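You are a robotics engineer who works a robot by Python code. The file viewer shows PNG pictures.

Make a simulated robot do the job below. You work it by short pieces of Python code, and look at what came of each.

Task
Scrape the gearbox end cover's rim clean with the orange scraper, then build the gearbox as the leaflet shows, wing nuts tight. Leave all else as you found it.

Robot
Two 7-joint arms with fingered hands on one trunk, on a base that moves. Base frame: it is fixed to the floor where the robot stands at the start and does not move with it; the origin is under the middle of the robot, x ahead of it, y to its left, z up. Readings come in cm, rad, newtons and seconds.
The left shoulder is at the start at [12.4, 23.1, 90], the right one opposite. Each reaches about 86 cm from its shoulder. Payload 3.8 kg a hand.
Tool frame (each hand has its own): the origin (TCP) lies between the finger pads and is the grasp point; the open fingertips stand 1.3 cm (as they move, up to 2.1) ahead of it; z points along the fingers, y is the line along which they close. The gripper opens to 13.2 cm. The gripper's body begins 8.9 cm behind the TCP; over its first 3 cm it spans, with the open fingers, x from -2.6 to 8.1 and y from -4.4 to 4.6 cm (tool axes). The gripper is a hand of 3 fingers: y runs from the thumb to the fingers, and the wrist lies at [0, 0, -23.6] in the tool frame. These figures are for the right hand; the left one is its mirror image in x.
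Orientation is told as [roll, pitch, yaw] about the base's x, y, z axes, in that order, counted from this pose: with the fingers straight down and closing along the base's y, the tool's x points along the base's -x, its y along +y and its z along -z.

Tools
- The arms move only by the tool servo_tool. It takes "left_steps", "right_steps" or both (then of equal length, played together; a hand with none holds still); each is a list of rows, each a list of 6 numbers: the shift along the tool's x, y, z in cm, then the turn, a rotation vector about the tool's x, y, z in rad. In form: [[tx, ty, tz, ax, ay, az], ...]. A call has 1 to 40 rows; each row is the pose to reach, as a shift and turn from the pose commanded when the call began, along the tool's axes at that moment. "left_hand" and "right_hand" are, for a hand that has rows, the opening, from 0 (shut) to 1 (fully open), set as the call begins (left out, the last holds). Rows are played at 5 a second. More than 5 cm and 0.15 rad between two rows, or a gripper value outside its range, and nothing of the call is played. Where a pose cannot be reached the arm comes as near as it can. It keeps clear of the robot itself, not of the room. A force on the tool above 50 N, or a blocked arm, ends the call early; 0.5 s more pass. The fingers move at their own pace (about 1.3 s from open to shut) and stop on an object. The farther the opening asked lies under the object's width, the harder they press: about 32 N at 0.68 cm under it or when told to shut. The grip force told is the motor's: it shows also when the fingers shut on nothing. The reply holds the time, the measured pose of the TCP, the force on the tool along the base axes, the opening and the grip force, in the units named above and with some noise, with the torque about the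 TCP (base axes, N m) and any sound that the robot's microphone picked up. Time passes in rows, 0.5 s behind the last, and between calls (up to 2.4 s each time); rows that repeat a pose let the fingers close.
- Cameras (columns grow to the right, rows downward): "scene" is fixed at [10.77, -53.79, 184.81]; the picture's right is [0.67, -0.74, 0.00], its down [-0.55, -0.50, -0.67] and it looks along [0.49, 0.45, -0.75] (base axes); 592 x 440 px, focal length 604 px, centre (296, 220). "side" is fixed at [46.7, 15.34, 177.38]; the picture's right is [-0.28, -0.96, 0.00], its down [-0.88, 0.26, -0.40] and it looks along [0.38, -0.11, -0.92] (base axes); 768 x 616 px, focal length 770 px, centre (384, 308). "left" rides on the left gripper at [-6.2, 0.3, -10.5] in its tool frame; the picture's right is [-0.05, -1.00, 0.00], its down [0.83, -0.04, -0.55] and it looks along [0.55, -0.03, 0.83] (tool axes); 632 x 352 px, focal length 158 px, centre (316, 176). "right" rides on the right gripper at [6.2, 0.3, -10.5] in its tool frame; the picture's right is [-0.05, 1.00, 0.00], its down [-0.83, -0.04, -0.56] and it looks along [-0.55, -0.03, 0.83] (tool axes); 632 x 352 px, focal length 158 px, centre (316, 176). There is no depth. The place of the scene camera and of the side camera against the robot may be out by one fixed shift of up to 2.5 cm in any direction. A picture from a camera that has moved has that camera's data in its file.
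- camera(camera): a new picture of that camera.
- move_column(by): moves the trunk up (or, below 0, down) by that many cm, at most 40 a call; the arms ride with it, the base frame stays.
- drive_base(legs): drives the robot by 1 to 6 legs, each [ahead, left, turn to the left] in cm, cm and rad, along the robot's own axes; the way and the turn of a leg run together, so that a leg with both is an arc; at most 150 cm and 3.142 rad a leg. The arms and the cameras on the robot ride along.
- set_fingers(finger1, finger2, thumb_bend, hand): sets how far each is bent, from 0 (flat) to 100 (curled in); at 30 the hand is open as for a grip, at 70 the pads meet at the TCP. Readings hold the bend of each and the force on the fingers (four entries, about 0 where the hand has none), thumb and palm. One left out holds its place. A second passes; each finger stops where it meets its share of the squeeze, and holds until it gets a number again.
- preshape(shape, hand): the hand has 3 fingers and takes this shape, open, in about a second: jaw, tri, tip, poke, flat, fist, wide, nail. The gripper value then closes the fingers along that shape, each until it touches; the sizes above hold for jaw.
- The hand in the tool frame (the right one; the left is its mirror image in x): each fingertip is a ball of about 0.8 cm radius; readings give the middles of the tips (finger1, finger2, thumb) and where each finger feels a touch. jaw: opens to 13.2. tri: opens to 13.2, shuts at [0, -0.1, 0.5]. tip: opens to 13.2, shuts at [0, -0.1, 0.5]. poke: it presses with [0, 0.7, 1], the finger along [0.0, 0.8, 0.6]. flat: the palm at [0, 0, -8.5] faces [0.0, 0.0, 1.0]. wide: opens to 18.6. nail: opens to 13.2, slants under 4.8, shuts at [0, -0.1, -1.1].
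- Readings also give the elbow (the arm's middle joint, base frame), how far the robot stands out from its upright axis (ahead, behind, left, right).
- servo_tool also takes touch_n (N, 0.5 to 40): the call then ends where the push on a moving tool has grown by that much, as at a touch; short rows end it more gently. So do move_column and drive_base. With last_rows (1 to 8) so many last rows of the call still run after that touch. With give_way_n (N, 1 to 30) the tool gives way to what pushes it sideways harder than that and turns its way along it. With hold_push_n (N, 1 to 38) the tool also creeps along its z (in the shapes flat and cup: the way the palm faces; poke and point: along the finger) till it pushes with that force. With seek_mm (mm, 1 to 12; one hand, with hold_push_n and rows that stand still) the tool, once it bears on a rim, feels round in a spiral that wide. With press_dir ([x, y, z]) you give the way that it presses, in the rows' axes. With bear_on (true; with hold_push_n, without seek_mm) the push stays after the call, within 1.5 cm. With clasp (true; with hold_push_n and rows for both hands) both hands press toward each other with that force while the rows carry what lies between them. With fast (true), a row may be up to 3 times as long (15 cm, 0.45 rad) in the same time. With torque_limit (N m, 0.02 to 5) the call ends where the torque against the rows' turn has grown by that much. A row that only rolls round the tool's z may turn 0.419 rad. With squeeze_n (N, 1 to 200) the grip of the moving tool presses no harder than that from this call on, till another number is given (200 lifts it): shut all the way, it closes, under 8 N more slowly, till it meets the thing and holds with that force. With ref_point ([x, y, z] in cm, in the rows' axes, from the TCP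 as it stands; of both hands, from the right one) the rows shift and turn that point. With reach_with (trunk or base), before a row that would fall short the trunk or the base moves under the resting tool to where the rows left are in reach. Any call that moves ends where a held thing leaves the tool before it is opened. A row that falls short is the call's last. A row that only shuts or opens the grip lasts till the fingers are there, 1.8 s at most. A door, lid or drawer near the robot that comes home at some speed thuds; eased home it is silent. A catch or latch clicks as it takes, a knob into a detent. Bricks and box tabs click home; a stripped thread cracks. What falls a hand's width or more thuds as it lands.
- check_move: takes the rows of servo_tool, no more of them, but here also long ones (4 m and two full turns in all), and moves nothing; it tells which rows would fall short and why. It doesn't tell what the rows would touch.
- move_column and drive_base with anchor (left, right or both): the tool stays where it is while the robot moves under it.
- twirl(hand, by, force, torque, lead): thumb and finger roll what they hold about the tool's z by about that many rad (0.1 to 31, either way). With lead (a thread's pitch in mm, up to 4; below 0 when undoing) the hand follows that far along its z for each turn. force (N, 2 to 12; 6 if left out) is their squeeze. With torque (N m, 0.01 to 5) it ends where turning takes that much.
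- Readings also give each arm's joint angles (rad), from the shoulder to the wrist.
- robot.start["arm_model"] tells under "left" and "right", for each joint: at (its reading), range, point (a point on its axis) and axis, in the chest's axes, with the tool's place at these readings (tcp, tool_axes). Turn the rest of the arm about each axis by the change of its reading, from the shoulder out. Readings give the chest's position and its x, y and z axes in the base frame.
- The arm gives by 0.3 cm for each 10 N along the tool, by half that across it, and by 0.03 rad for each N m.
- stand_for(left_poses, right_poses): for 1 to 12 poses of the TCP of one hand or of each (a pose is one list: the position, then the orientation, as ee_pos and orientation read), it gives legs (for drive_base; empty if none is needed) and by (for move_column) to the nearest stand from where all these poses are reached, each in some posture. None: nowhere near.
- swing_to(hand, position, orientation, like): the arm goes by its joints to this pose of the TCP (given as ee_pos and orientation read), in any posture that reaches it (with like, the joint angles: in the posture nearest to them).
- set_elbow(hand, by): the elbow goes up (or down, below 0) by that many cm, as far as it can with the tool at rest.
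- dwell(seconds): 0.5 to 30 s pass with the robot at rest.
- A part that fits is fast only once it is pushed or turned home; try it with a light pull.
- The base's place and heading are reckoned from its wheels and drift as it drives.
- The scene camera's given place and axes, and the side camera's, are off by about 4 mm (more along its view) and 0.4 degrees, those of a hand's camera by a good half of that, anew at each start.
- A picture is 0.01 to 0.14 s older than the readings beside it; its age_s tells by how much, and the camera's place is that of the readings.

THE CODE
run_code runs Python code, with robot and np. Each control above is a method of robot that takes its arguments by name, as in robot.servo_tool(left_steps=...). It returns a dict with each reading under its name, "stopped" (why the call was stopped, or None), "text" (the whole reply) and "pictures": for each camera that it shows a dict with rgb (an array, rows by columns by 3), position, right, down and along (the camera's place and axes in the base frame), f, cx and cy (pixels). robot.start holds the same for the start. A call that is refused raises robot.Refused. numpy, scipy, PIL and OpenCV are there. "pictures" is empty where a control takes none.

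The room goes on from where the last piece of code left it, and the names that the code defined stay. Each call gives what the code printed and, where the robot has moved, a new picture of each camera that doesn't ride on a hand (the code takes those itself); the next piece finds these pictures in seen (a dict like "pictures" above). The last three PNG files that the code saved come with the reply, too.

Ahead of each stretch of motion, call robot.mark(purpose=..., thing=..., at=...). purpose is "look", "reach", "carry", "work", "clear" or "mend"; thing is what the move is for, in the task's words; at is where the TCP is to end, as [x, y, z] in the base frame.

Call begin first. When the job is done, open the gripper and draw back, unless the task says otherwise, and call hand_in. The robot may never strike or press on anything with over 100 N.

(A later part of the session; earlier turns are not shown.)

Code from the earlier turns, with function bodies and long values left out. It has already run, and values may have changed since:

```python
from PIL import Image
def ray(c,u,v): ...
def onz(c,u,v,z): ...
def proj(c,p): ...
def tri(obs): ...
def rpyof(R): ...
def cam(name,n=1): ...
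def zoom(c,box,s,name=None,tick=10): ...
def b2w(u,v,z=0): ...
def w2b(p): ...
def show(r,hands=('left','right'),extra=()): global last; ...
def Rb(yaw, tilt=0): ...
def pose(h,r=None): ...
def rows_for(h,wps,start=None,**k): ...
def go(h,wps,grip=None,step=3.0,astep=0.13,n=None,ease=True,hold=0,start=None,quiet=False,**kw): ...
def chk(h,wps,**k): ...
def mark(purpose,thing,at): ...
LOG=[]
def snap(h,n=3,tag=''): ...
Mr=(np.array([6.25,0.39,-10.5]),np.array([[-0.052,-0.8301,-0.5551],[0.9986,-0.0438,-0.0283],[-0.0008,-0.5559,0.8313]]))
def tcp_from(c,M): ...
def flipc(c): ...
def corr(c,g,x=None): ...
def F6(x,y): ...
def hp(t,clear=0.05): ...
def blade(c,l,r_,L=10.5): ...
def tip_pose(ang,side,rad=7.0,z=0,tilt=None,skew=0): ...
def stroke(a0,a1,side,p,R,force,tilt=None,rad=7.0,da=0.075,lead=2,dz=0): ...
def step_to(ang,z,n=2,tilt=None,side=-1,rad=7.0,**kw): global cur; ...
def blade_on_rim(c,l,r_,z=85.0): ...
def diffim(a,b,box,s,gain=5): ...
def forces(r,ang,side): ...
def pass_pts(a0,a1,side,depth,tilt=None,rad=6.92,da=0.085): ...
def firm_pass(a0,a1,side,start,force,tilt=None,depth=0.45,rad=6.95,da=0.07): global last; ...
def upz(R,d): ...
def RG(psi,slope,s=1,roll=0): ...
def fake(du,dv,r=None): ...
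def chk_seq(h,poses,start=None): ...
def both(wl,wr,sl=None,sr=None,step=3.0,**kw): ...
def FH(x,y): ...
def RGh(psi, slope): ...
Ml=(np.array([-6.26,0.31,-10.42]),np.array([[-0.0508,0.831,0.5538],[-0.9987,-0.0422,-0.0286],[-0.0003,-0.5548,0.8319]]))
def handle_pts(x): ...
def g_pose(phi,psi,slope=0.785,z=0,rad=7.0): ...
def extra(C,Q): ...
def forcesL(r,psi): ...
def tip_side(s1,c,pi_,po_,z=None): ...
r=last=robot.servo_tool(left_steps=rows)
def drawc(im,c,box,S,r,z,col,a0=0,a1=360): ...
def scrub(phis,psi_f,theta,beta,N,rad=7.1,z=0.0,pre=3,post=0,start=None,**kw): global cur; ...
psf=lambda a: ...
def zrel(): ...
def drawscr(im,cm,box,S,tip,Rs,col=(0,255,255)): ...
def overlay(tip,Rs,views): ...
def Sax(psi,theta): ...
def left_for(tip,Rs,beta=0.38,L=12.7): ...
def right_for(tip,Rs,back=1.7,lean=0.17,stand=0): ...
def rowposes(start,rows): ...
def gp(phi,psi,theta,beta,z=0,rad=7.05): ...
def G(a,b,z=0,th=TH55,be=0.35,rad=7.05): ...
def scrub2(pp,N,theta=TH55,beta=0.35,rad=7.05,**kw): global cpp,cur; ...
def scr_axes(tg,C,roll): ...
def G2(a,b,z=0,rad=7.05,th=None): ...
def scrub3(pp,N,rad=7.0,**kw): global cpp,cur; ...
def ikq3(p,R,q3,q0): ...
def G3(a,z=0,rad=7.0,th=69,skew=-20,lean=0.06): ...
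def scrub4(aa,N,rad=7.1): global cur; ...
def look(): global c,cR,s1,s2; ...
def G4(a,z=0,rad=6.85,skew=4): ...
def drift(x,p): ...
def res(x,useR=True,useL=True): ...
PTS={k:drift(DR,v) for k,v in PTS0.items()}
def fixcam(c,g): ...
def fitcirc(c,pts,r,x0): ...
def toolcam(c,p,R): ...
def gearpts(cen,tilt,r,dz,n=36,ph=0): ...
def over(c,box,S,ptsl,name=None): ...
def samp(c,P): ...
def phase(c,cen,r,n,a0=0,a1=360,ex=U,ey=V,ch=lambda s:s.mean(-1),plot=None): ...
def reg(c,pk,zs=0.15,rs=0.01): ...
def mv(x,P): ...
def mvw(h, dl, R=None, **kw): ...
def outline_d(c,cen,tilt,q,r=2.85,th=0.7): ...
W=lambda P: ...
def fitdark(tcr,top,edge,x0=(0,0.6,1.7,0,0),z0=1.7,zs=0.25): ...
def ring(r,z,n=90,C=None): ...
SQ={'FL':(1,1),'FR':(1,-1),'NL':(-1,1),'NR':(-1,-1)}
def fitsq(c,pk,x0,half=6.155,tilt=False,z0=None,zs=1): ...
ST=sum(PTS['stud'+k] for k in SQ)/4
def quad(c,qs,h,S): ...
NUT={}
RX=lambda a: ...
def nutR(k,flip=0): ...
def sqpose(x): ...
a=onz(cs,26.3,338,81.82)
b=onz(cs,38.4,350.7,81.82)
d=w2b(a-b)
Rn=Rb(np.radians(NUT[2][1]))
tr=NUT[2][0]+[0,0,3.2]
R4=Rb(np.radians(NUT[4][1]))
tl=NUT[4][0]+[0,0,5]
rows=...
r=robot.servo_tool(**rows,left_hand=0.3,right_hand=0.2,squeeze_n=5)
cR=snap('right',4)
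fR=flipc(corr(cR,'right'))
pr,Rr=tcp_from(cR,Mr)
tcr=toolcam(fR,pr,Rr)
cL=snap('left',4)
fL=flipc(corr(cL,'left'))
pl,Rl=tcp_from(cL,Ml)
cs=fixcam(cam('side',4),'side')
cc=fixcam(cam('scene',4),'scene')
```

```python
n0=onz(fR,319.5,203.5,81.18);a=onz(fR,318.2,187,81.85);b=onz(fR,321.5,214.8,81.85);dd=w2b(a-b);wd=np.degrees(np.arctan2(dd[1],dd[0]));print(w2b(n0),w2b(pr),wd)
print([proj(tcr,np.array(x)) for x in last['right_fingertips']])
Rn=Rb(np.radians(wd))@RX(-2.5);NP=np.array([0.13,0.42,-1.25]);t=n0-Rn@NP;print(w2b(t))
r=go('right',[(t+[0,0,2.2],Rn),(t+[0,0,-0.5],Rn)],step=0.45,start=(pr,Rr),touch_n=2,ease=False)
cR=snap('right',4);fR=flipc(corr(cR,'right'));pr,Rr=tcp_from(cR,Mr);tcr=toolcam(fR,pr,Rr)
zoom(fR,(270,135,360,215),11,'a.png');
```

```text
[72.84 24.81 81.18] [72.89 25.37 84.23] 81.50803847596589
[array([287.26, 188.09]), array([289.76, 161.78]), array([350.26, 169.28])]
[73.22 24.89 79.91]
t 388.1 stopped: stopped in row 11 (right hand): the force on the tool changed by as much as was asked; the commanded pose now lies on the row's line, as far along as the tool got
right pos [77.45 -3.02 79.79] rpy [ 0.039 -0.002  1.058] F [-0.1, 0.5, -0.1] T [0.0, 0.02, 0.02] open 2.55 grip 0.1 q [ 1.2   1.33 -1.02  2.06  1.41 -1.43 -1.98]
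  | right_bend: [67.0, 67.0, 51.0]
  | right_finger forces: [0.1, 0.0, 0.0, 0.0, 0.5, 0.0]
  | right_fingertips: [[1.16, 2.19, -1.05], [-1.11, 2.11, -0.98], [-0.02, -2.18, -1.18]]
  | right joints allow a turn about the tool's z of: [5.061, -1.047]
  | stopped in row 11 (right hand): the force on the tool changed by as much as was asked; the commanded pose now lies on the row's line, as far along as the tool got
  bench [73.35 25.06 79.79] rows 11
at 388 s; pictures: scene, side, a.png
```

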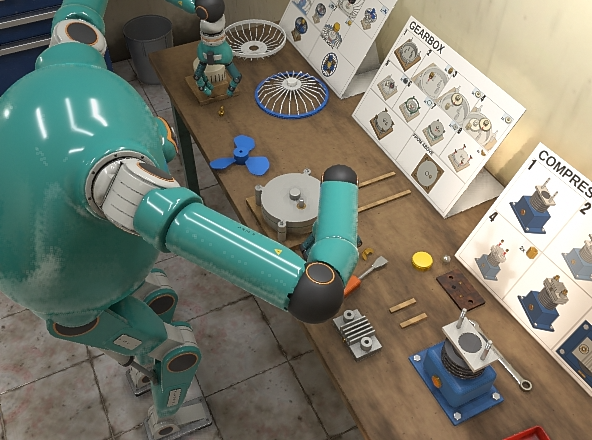

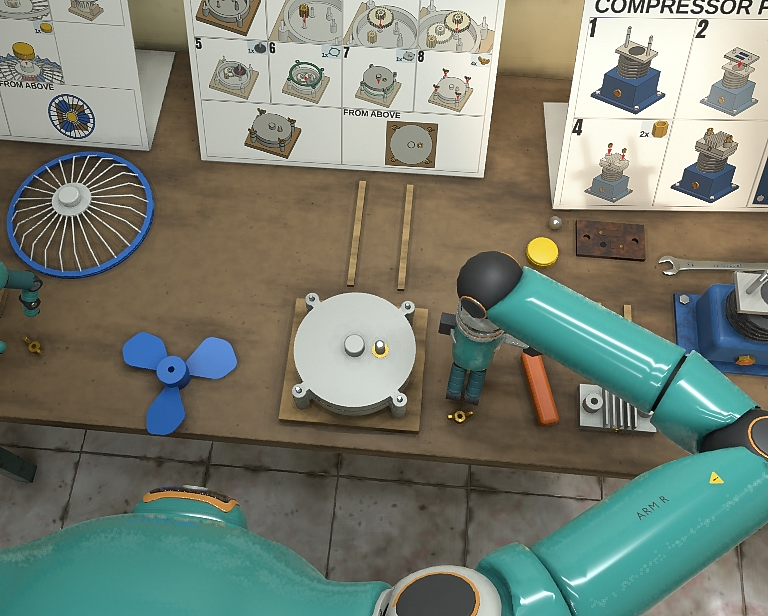

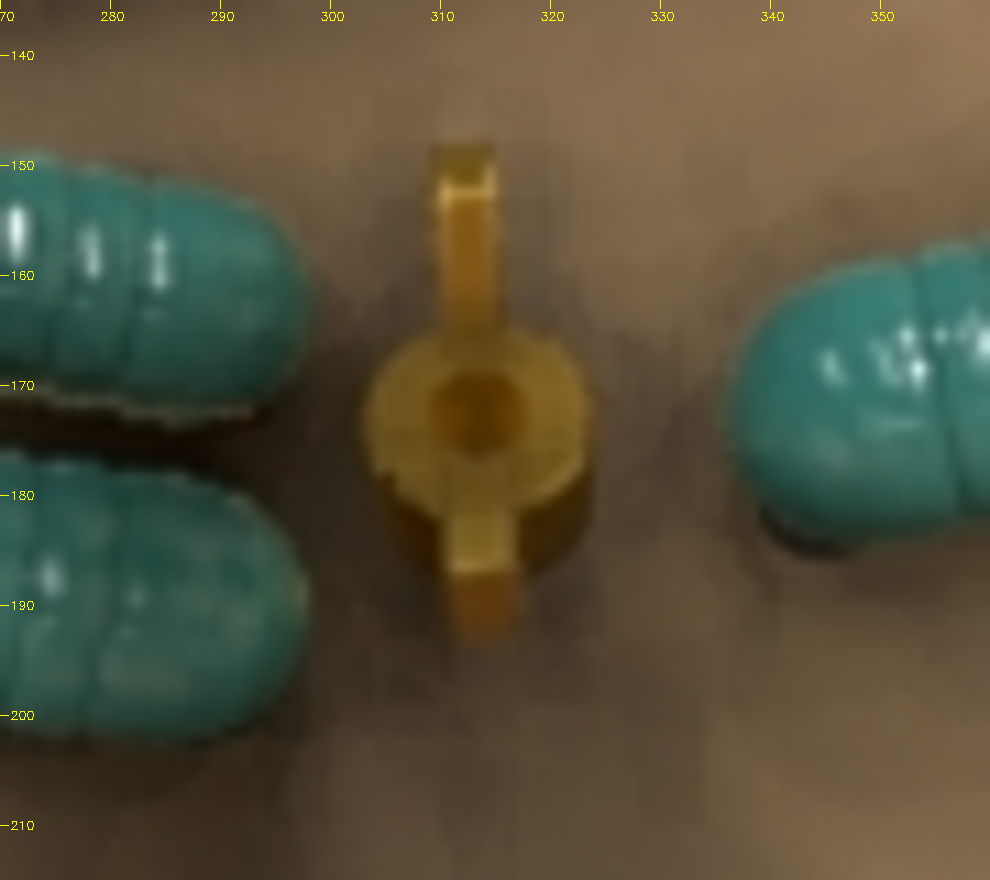

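```python
r=robot.servo_tool(right_steps=[[0,0,0,0,0,0]]*6,right_hand=0,squeeze_n=5,hold_push_n=3);show(r,('right',),extra=('right_fingertips','right_finger forces','right_bend'))
c1=snap('right',3);f1=flipc(corr(c1,'right'))
r=mvw('right',[[0,0,0.4],[0,0,1.0],[0,0,1.6]])
cR=snap('right',4);fR=flipc(corr(cR,'right'));pr,Rr=tcp_from(cR,Mr);tcr=toolcam(fR,pr,Rr)
Image.fromarray(np.hstack([zoom(f1,(285,135,345,205),11),zoom(fR,(285,135,345,205),11)])).save('a.png')
```

```text
t 391.1 stopped: None
right pos [77.45 -3.08 79.68] rpy [ 0.038 -0.002  1.061] F [0.8, 1.3, 2.9] T [-0.01, -0.01, 0.06] open 0.61 grip 5.1 q [ 1.19  1.33 -1.02  2.05  1.41 -1.43 -1.99]
  | right_bend: [75.0, 74.0, 90.0]
  | right_finger forces: [2.5, 3.1, 0.0, 0.0, 6.7, 0.0]
  | right_fingertips: [[1.18, 0.82, -1.09], [-1.18, 0.86, -1.05], [0.0, -1.37, -1.28]]
  | right joints allow a turn about the tool's z of: [5.061, -1.047]
t 391.9 stopped: None
right pos [77.24 -2.97 80.96] rpy [0.038 0.002 1.057] F [0.1, 1.1, 0.5] T [-0.02, -0.02, -0.01] open 0.55 grip 5.6 q [ 1.21  1.35 -1.    2.07  1.44 -1.45 -1.98]
  | right_finger forces: [2.3, 2.8, 0.1, 0.1, 4.4, 0.0]
  | right_fingertips: [[1.18, 0.82, -1.09], [-1.18, 0.86, -1.05], [0.07, -1.36, -1.11]]
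  | right joints allow a turn about the tool's z of: [5.061, -1.047]
  bench [73.13 25.03 80.96]
at 392 s; pictures: scene, side, a.png
```

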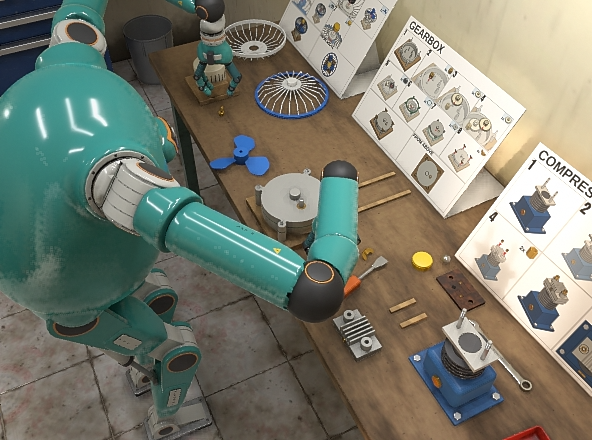

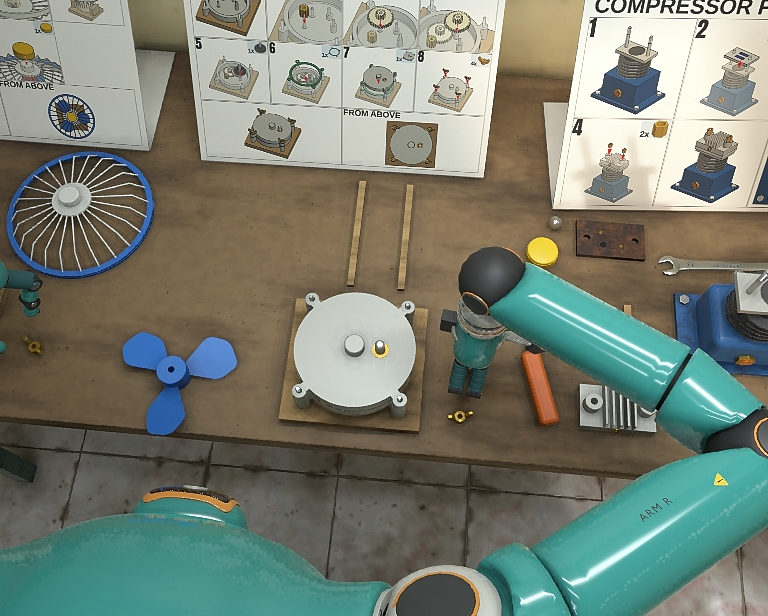

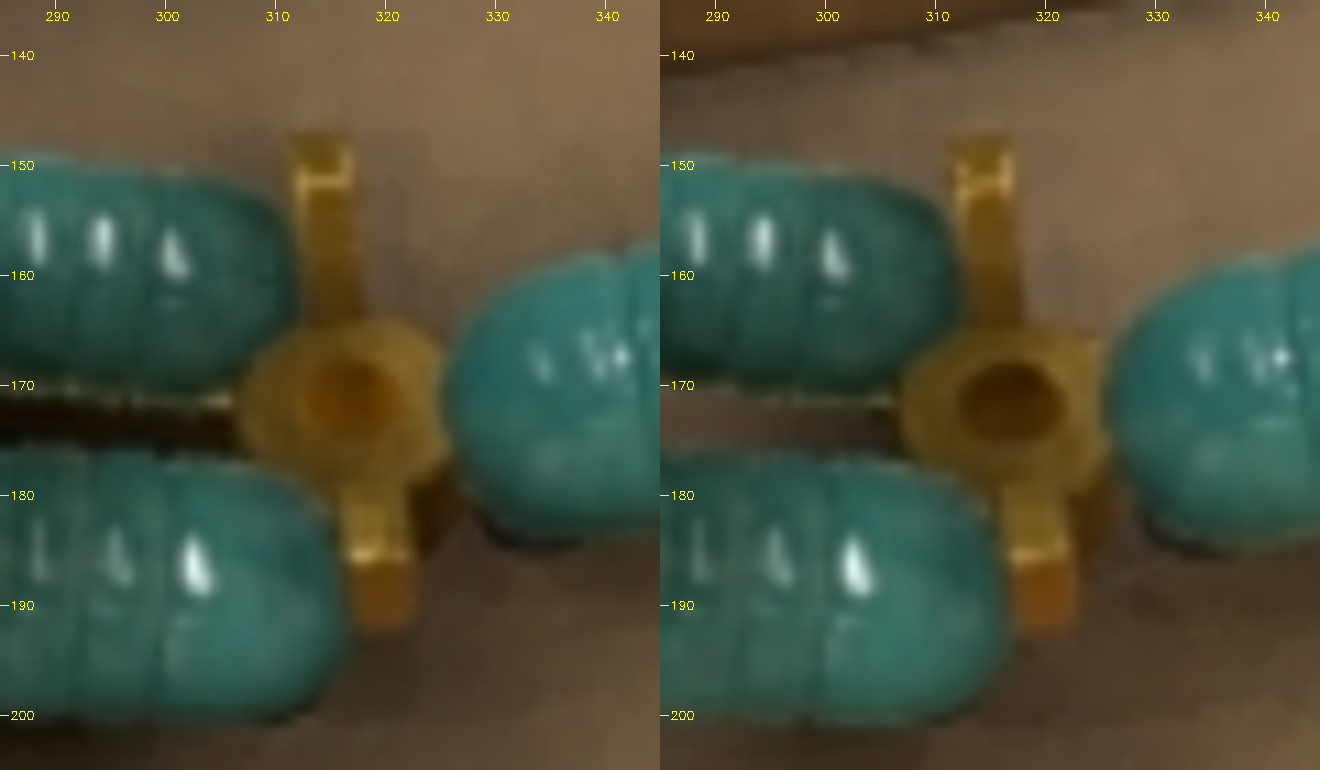

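```python
def onx(c,u,v,x):
    o,d=ray(c,u,v);return o+d*(x-o[0])/d[0]
print(onz(tcr,316.8,171.5,-1.42),onx(tcr,384.6,177,0.95),onx(tcr,246.7,198.5,2.15))
zoom(fR,(170,80,470,230),4,'a.png');
for k,a,b in(('FL',(311.8,299.0),(307.1,171.2)),('NL',(298.9,390.6),(258.5,187.6)),('NR',(399.8,399.6),(281.7,223.6)),('knob',(354.4,343.4),(294.9,191.8))):
    P_,e=tri([(cs,*a),(cc,*b)]);print(k,w2b(P_),e)
```

```text
[ 0.2   0.19 -1.42] [ 0.95 -4.22 -1.48] [ 2.15  4.37 -1.81]
FL [78.31 46.01 87.04] [array([ 0. , -0.3]), array([-0.1,  0.1])]
NL [65.97 46.16 87.12] [array([-0. ,  0.1]), array([ 0., -0.])]
NR [65.78 33.92 87.32] [array([ 0. , -0.3]), array([-0.1,  0.1])]
knob [72.02 39.94 88.68] [array([ 0. , -0.2]), array([-0.1,  0.1])]
at 392 s; pictures: a.png
```

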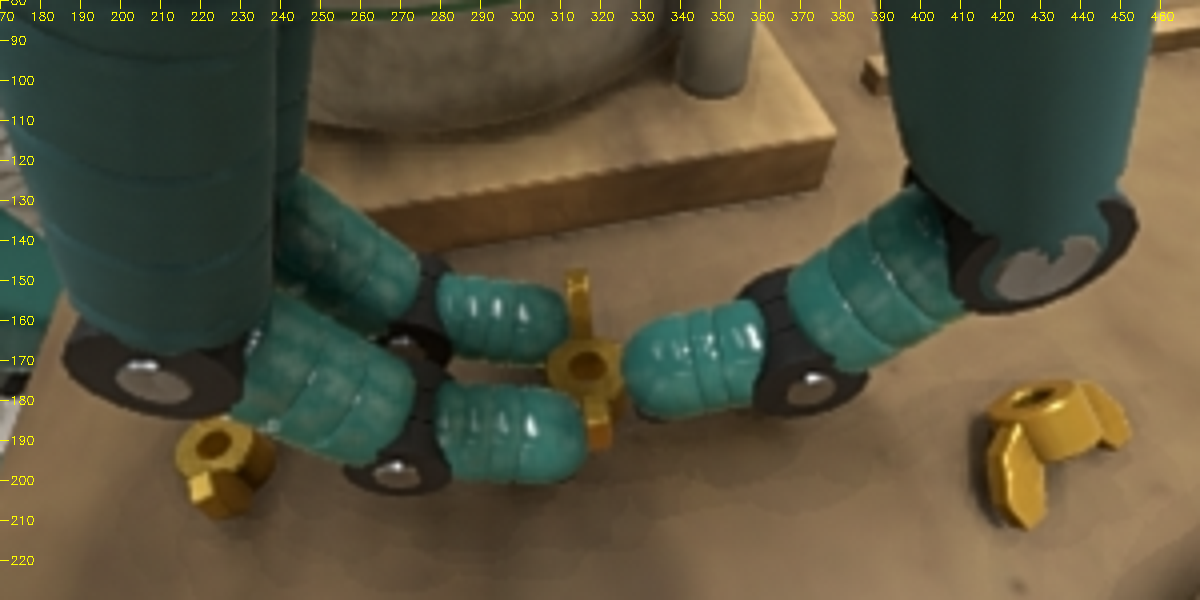

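```python
Rs=[c for c in LOG if c['hand']=='right']
for c in Rs[-8:]: print(np.round(w2b(tcp_from(c,Mr)[0]),1),c['r']['right_opening'],c['r']['time'])
c=[c for c in Rs if abs(c['r']['time']-381.2)<0.2][0];f=flipc(corr(c,'right'))
a=over(f,(40,90,290,250),5,[(ring(7.58,84.98,120),(255,0,0)),(ring(7.58,86.75,120),(0,0,255)),(ring(7.58,81.7,120),(255,255,0))],'a.png')
zoom(f,(45,170,165,240),11,'b.png')
c=[c for c in Rs if abs(c['r']['time']-385.1)<0.2][0];f2=flipc(corr(c,'right'))
zoom(f2,(180,70,400,170),6,'c.png');
```

```text
[80.5 24.3 85.7] 0.01 362.2
[80.6 24.2 85.6] 0.01 365.6
[80.5 24.3 85.8] 0.01 368.9
[80.4 24.1 85.8] 12.31 381.2
[72.9 25.4 84.2] 2.55 385.1
[73.3 25.1 79.7] 2.55 388.1
[73.4 25.1 79.6] 0.61 391.1
[73.1 25.  81. ] 0.55 391.9
at 392 s; pictures: a.png, b.png, c.png
```

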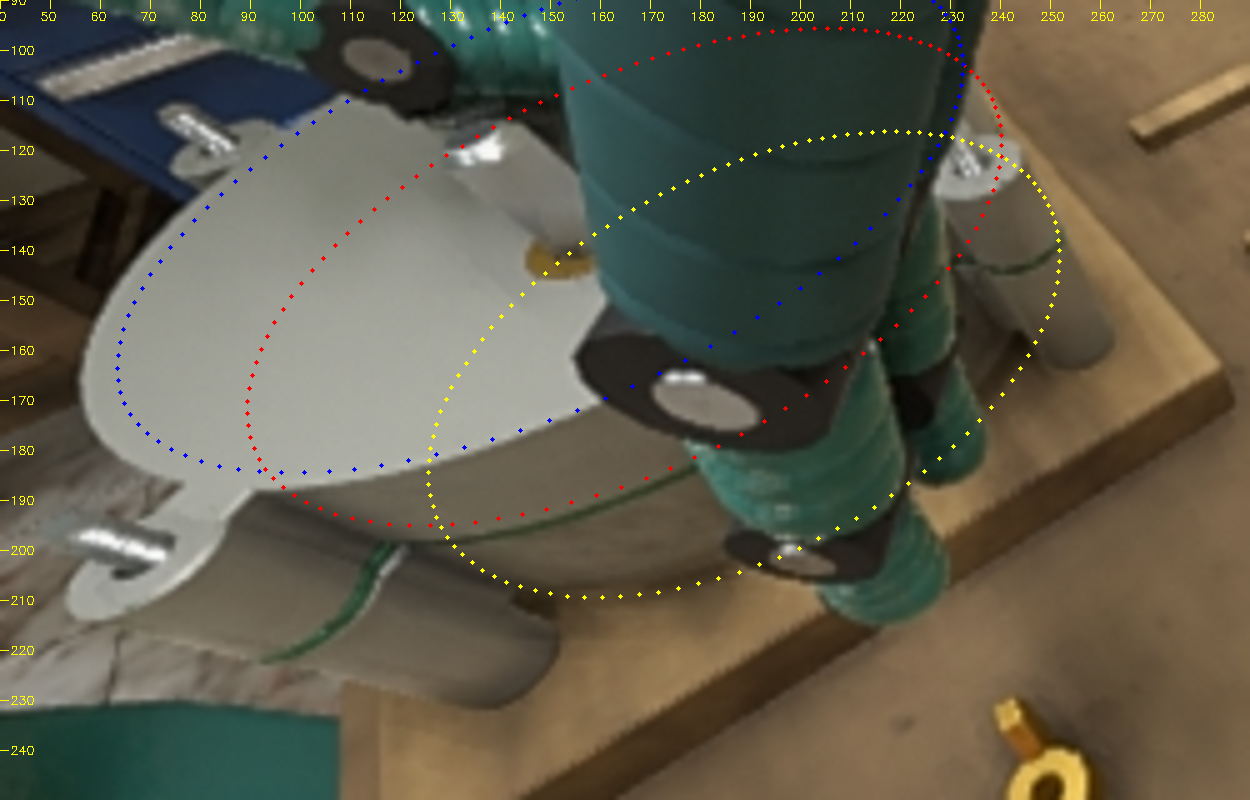

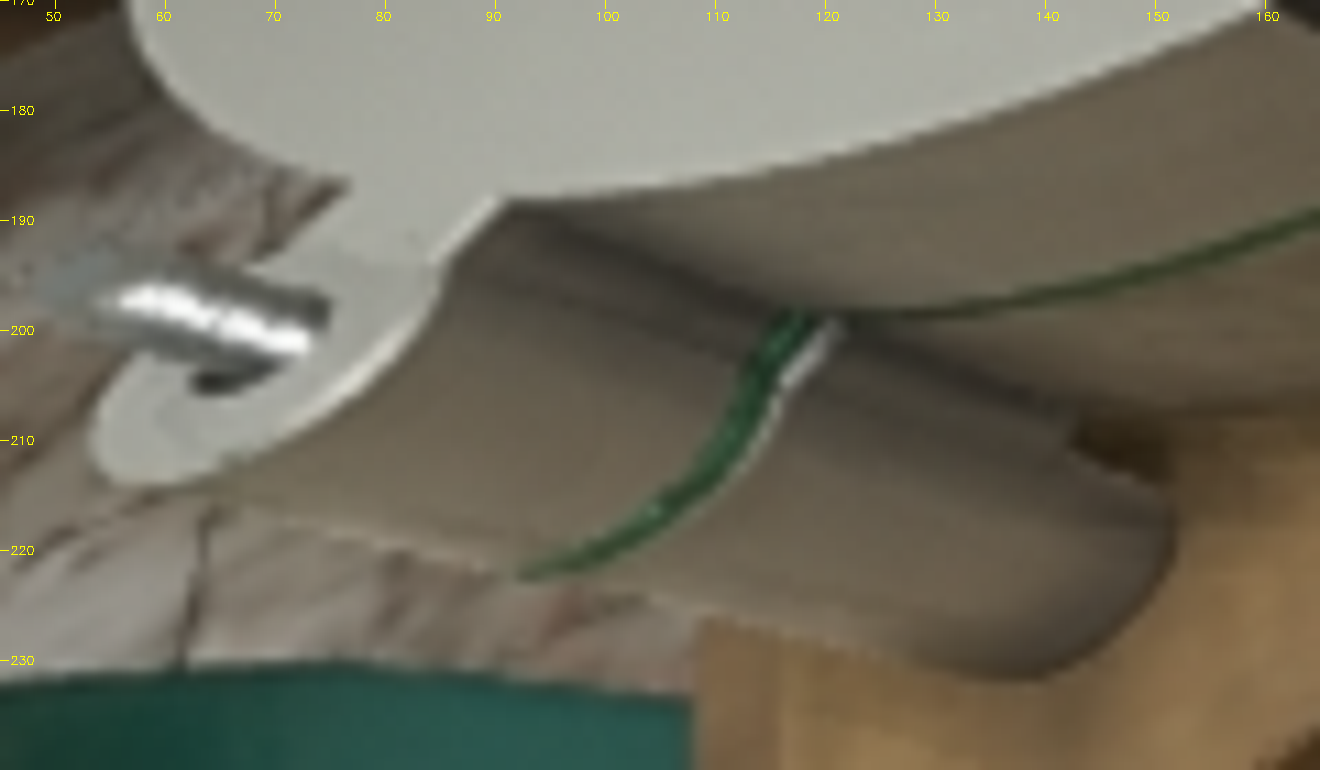

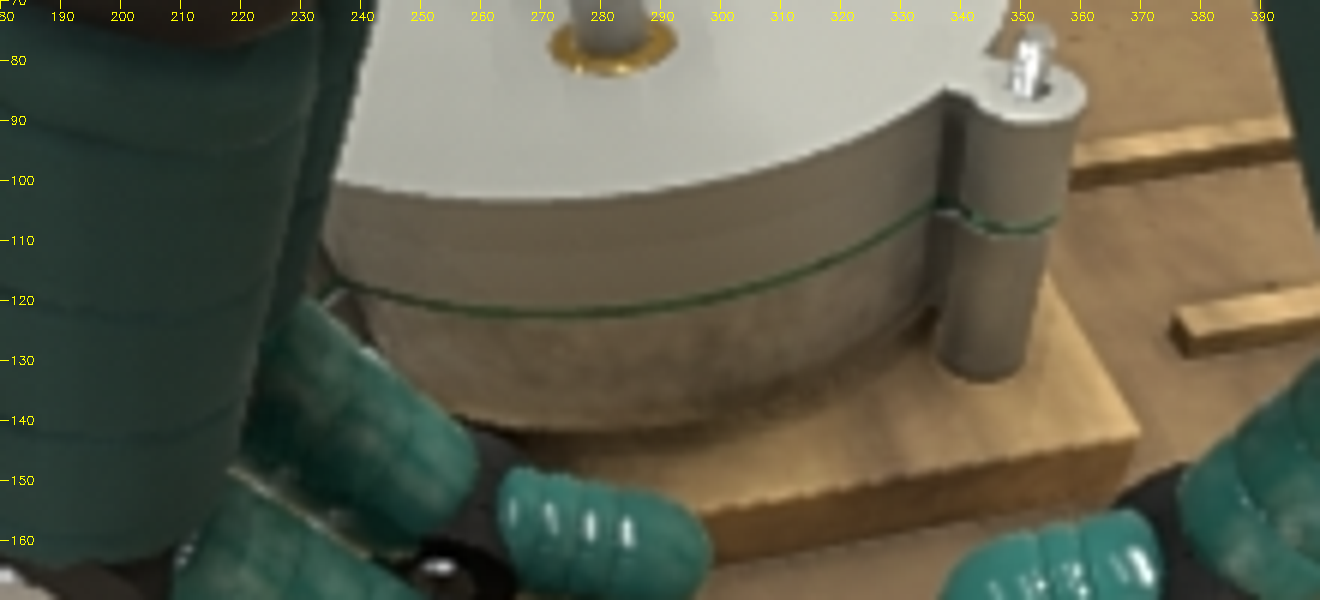

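```python
NB=np.array([0.2,0.15,-0.42])
Rn=Rb(np.radians(125));t=PTS['studFR']+b2w(0,-0.3)-Rn@NB
mark('carry','wing nut',t)
pr,Rr=pose('right')
wp=[(pr+[0,0,2.5],Rr),(b2w(74.5,26,89),Rb(np.radians(100))),(t+[0,0,3]+b2w(-0.7,-2),Rb(np.radians(122))),(t+[0,0,1.6],Rn)]
rows=rows_for('right',wp,step=2.2);print(len(rows))
chk_seq('right',[wp[1],wp[3],(t,Rb(np.radians(45))),(t,Rb(np.radians(-45))),(t,Rb(np.radians(-130))),(t,Rb(np.radians(-195)))])
```

```text
10
right hand would fall short: row 5, 6 (row 5: joint 7 at its end (1 is at the shoulder); short by 0.2 cm and 1.414 rad; another posture of the arm reaches the last pose; with reach_with the robot looks for a place from which the rows are in reach)
right fingertips at the last pose, as now bent (base frame): [[85.8, 1.9, 88.6], [83.8, 3.2, 88.6], [86.2, 4.4, 88.7]]
at 392 s; pictures: scene, side
```

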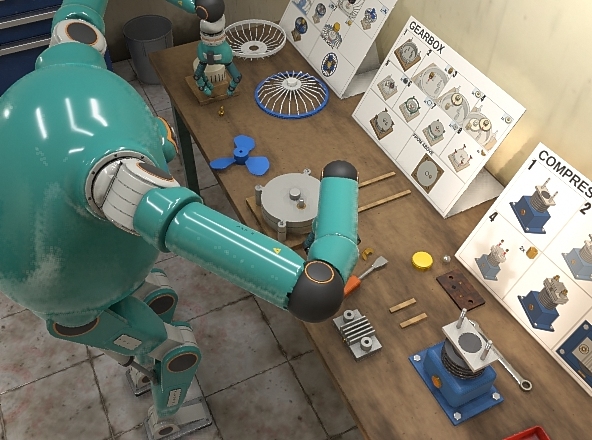

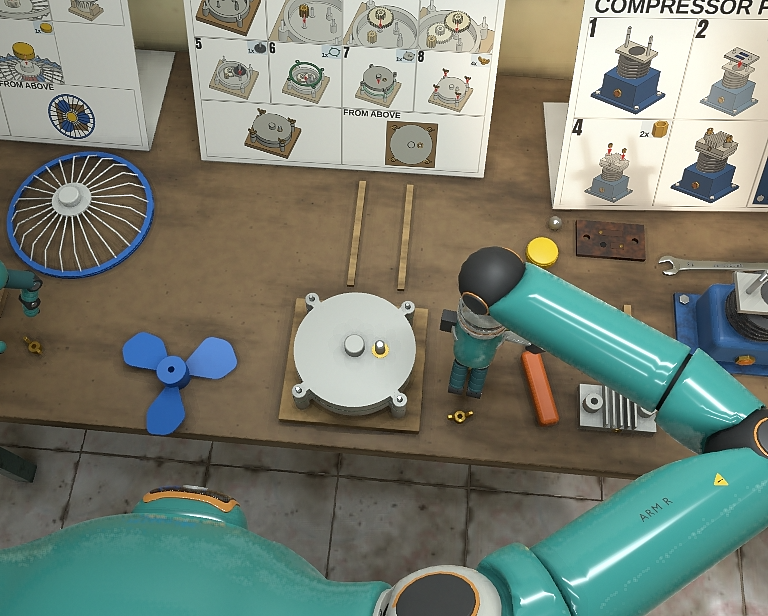

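```python
r=robot.servo_tool(right_steps=rows+[rows[-1]]);show(r,('right',),extra=('right_fingertips','right_finger forces'))
cR=snap('right',4);fR=flipc(corr(cR,'right'));pr,Rr=tcp_from(cR,Mr);tcr=toolcam(fR,pr,Rr)
cs=fixcam(cam('side',4),'side');cc=fixcam(cam('scene',4),'scene')
over(fR,(230,90,400,230),7,[(np.array([PTS['stud'+k] for k in SQ]+[PTS['shaft']]),(255,0,0))],'a.png')
Image.fromarray(np.hstack([over(cs,(380,275,440,335),10,[(PTS['studFR'],(255,0,0))]),over(cc,(305,170,365,230),10,[(PTS['studFR'],(255,0,0))])])).save('b.png')
```

```text
t 394.3 stopped: None
right pos [85.22  3.33 89.02] rpy [0.003 0.003 1.811] F [0.1, -0.3, -0.3] T [-0.04, -0.02, 0.0] open 0.55 grip 5.4 q [ 1.48  1.1  -0.98  1.94  1.5  -1.68 -2.6 ]
  | right_finger forces: [2.1, 2.8, 0.0, 0.1, 4.4, 0.1]
  | right_fingertips: [[1.18, 0.82, -1.09], [-1.18, 0.86, -1.05], [0.07, -1.36, -1.11]]
  | right joints allow a turn about the tool's z of: [5.585, -0.349]
at 394 s; pictures: scene, side, a.png, b.png
```

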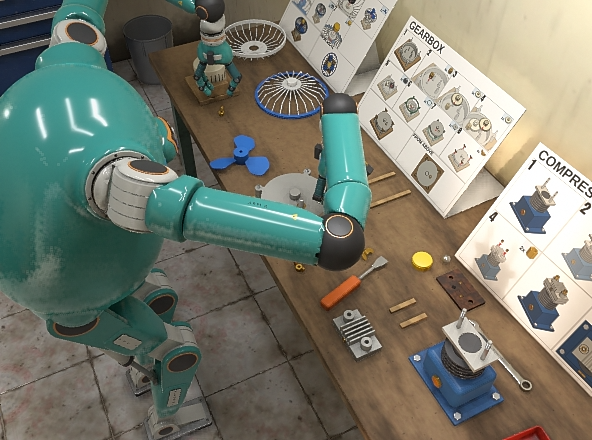

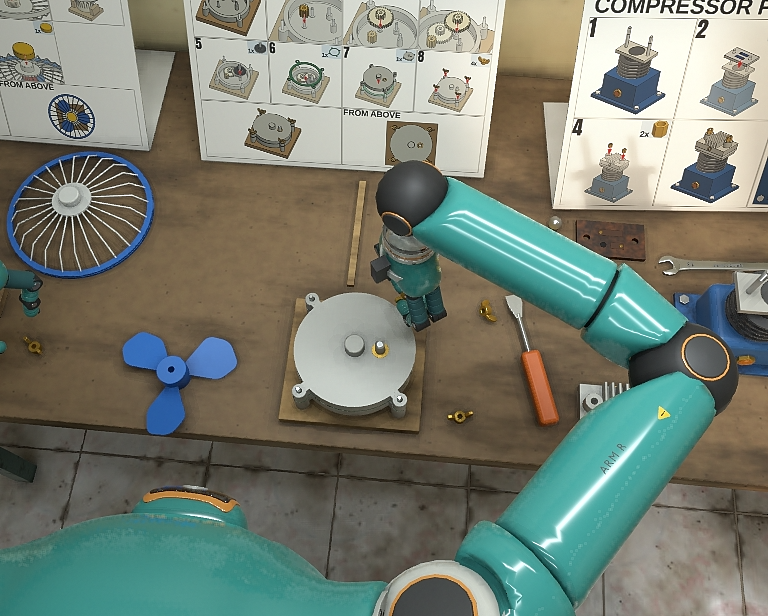

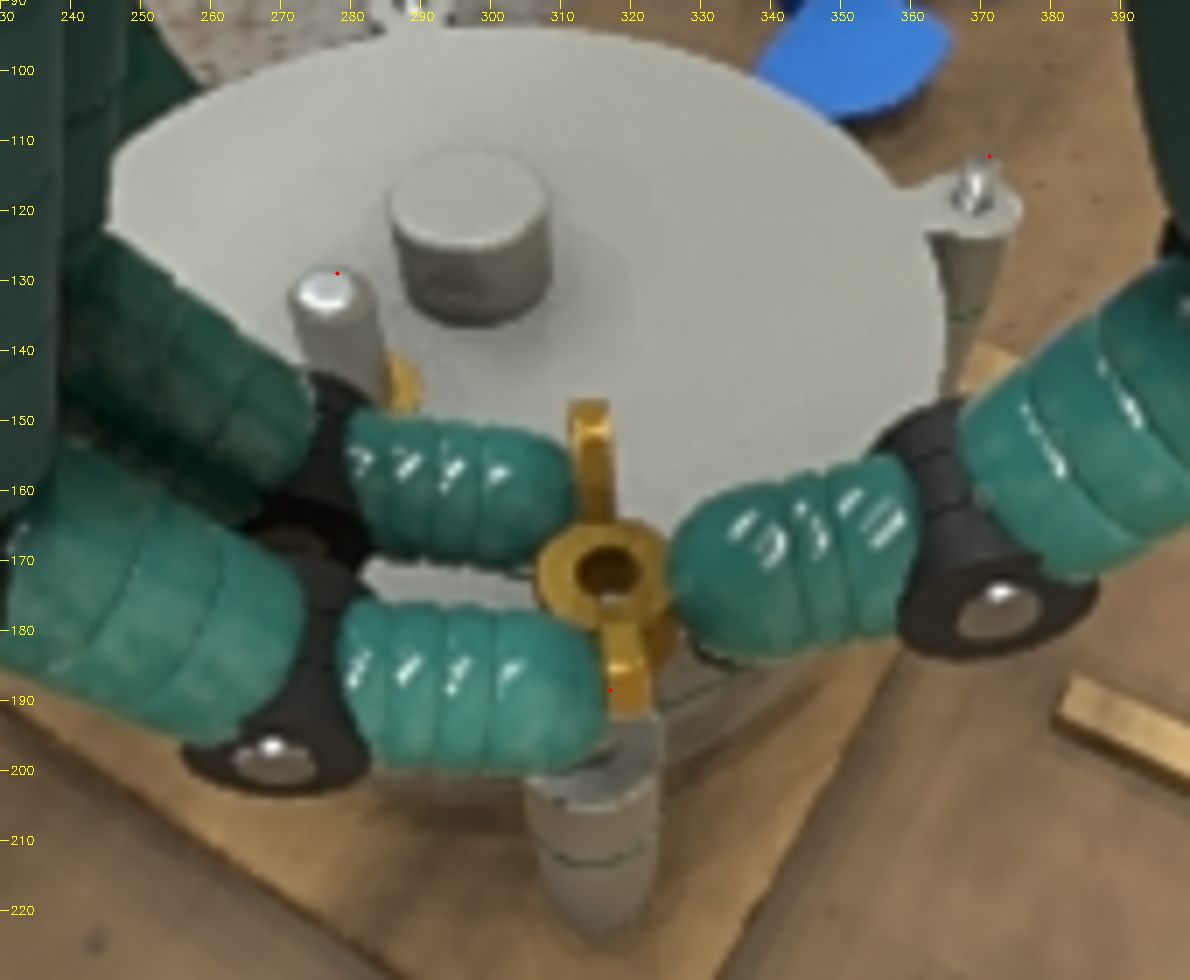

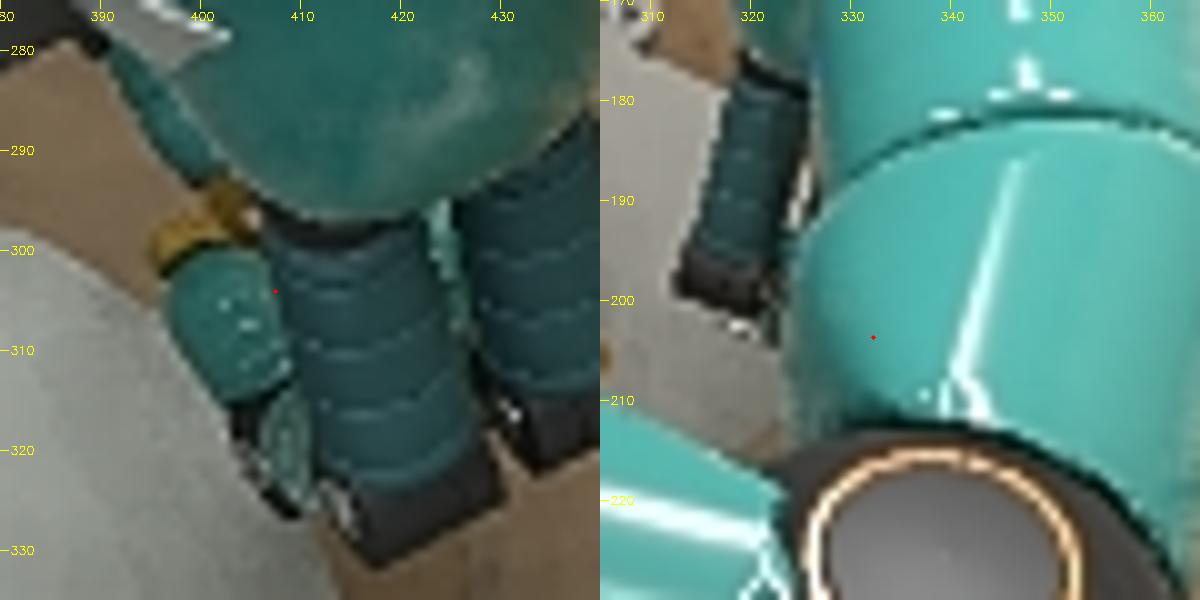

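```python
PTS['knob']=np.array([*ST[:2],88.5])
for k in SQ: PTS['top'+k]=np.array([*PTS['stud'+k][:2],86.9])
x=reg(fR,dict(shaft=(276.6,131.4),knob=(297.2,118.3),studFL=(370,113.5),topFL=(368.8,119.3),topFR=(314.9,196.2)))
def lugring(k,z,r=1.0,n=24): return ring(r,z,n,C=w2b(PTS['stud'+k]))
e=pr+Rr@NB-mv(x,PTS['studFR']);print('err',w2b(e),Rr.T@e)
over(fR,(285,160,345,230),14,[(mv(x,np.vstack([lugring('FR',86.9),lugring('FR',85.05),lugring('FR',81.7)])),(255,0,0)),(mv(x,lugring('FR',87.7,0.25,12)),(0,255,0))],'a.png');
```

```text
shift [-0.01 -0.29 -0.06  0.  ] res [-0.3 -0.2 -0.  -0.3  0.3  0.4 -0.3  0.1  0.3 -0.1]
err [0.1  0.15 1.74] [-0.05 -0.16 -1.74]
at 394 s; pictures: a.png
```

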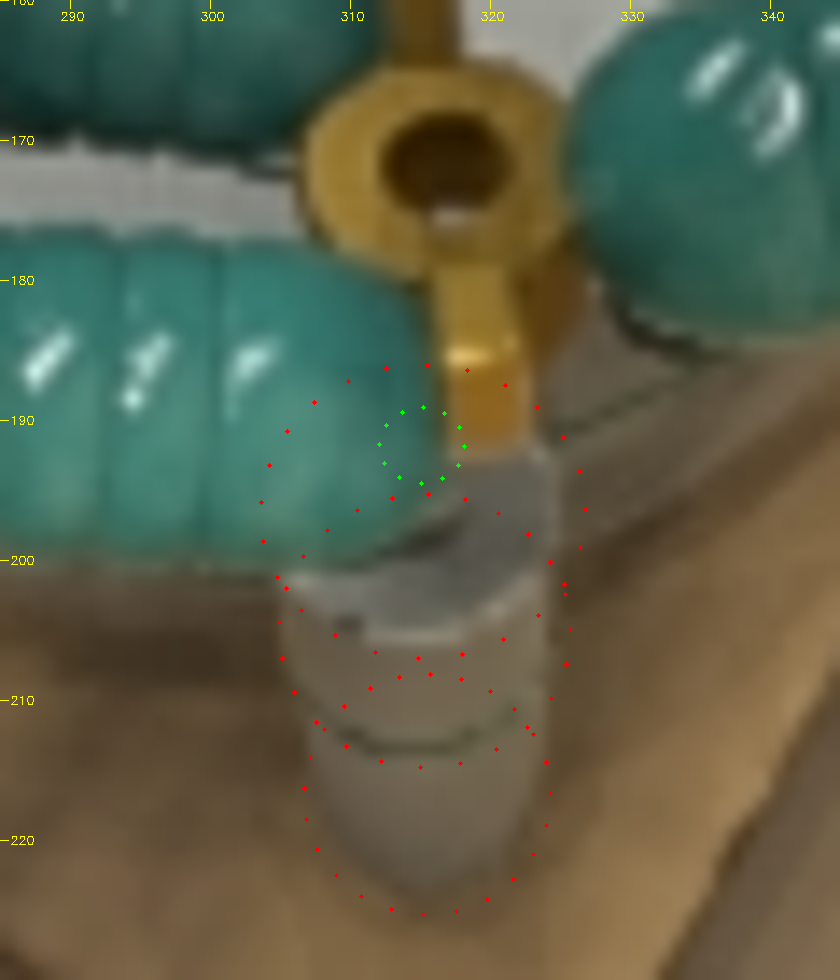

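```python
ex=Rr@[0.05,0.19,0]
mark('work','wing nut',pr+ex-[0,0,1.9])
r=mvw('right',[ex*min(1,z/0.6)-[0,0,z] for z in[0.35,0.7,1.05,1.35,1.55,1.7,1.85,2.0,2.15,2.3]],touch_n=1.5)
cR=snap('right',4);fR=flipc(corr(cR,'right'));pr,Rr=tcp_from(cR,Mr);tcr=toolcam(fR,pr,Rr)
zoom(fR,(230,70,400,230),7,'a.png');
```

```text
t 396.9 stopped: stopped in row 10 (right hand): the force on the tool changed by as much as was asked; the commanded pose now lies on the row's line, as far along as the tool got
right pos [84.97  3.03 87.06] rpy [0.002 0.003 1.811] F [0.4, 0.3, 0.2] T [0.0, 0.02, 0.03] open 0.54 grip 4.1 q [ 1.45  1.09 -0.99  1.94  1.46 -1.64 -2.6 ]
  | right_finger forces: [2.3, 3.0, 0.0, 0.0, 5.0, 0.0]
  | right_fingertips: [[1.18, 0.82, -1.09], [-1.18, 0.86, -1.05], [0.07, -1.36, -1.11]]
  | right joints allow a turn about the tool's z of: [5.585, -0.349]
  | stopped in row 10 (right hand): the force on the tool changed by as much as was asked; the commanded pose now lies on the row's line, as far along as the tool got
  bench [78.18 33.41 87.06]
at 397 s; pictures: scene, side, a.png
```

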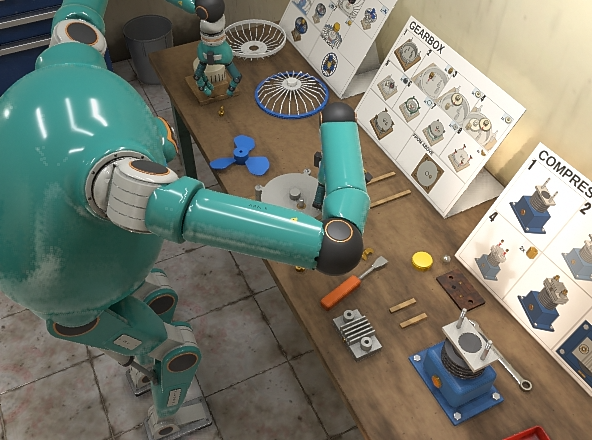

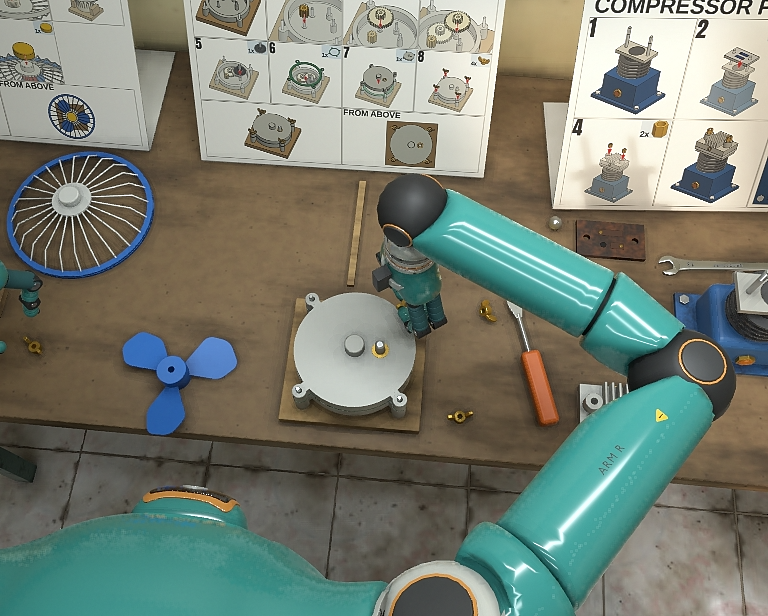

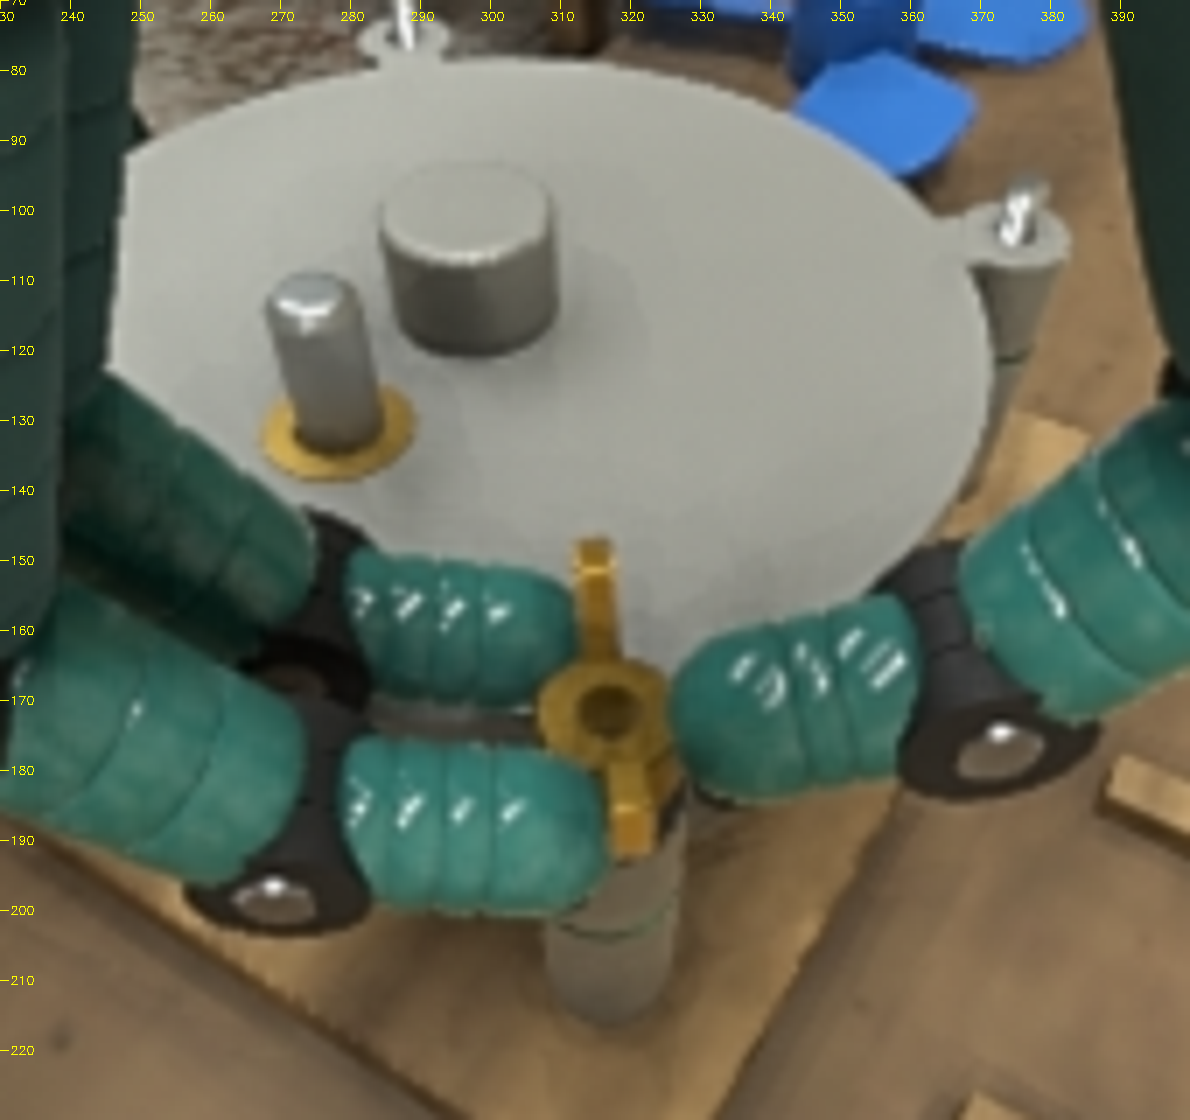

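```python
x=reg(fR,dict(shaft=(274.2,111.6),knob=(296.3,100.2),topFL=(375.2,103.7),topNL=(287.6,75.3)))
e=pr+Rr@NB-mv(x,PTS['studFR']);print('err',w2b(e),Rr.T@e)
over(fR,(285,160,345,230),12,[(mv(x,np.vstack([lugring('FR',85.05,0.9),lugring('FR',81.7,0.9)])),(255,0,0))],'a.png');
if np.linalg.norm(e[:2])<0.2:
    ang=[0,0.15,0.4]+list(np.arange(0.75,5.4,0.35))
    r=robot.servo_tool(right_steps=[[0,0,0,0,0,float(a)] for a in ang],hold_push_n=2,torque_limit=0.15);show(r,('right',),extra=('right_fingertips','right_finger forces'))
    cR=snap('right',4);fR=flipc(corr(cR,'right'));pr,Rr=tcp_from(cR,Mr);tcr=toolcam(fR,pr,Rr)
    zoom(fR,(230,70,400,230),7,'b.png');
```

```text
shift [ 0.18 -0.29 -0.06  0.01] res [-0.6  0.3  0.7 -0.5 -0.2  0.   0.2  0.1]
err [-0.11  0.01 -0.33] [-0.07  0.08  0.32]
t 400.9 stopped: None
right pos [85.16  3.2  86.83] rpy [ 0.003 -0.004  2.787] F [2.1, 1.8, 1.9] T [-0.02, 0.03, 0.01] open 0.52 grip 4.7 q [ 1.22  0.92 -0.65  1.92  1.3  -1.9   2.65]
  | right_finger forces: [1.1, 3.3, 0.0, 0.1, 6.1, 0.0]
  | right_fingertips: [[1.23, 0.72, -1.16], [-1.18, 0.86, -1.05], [0.07, -1.36, -1.11]]
  | right joints allow a turn about the tool's z of: [0.349, -5.585]
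at 401 s; pictures: scene, side, a.png, b.png
```

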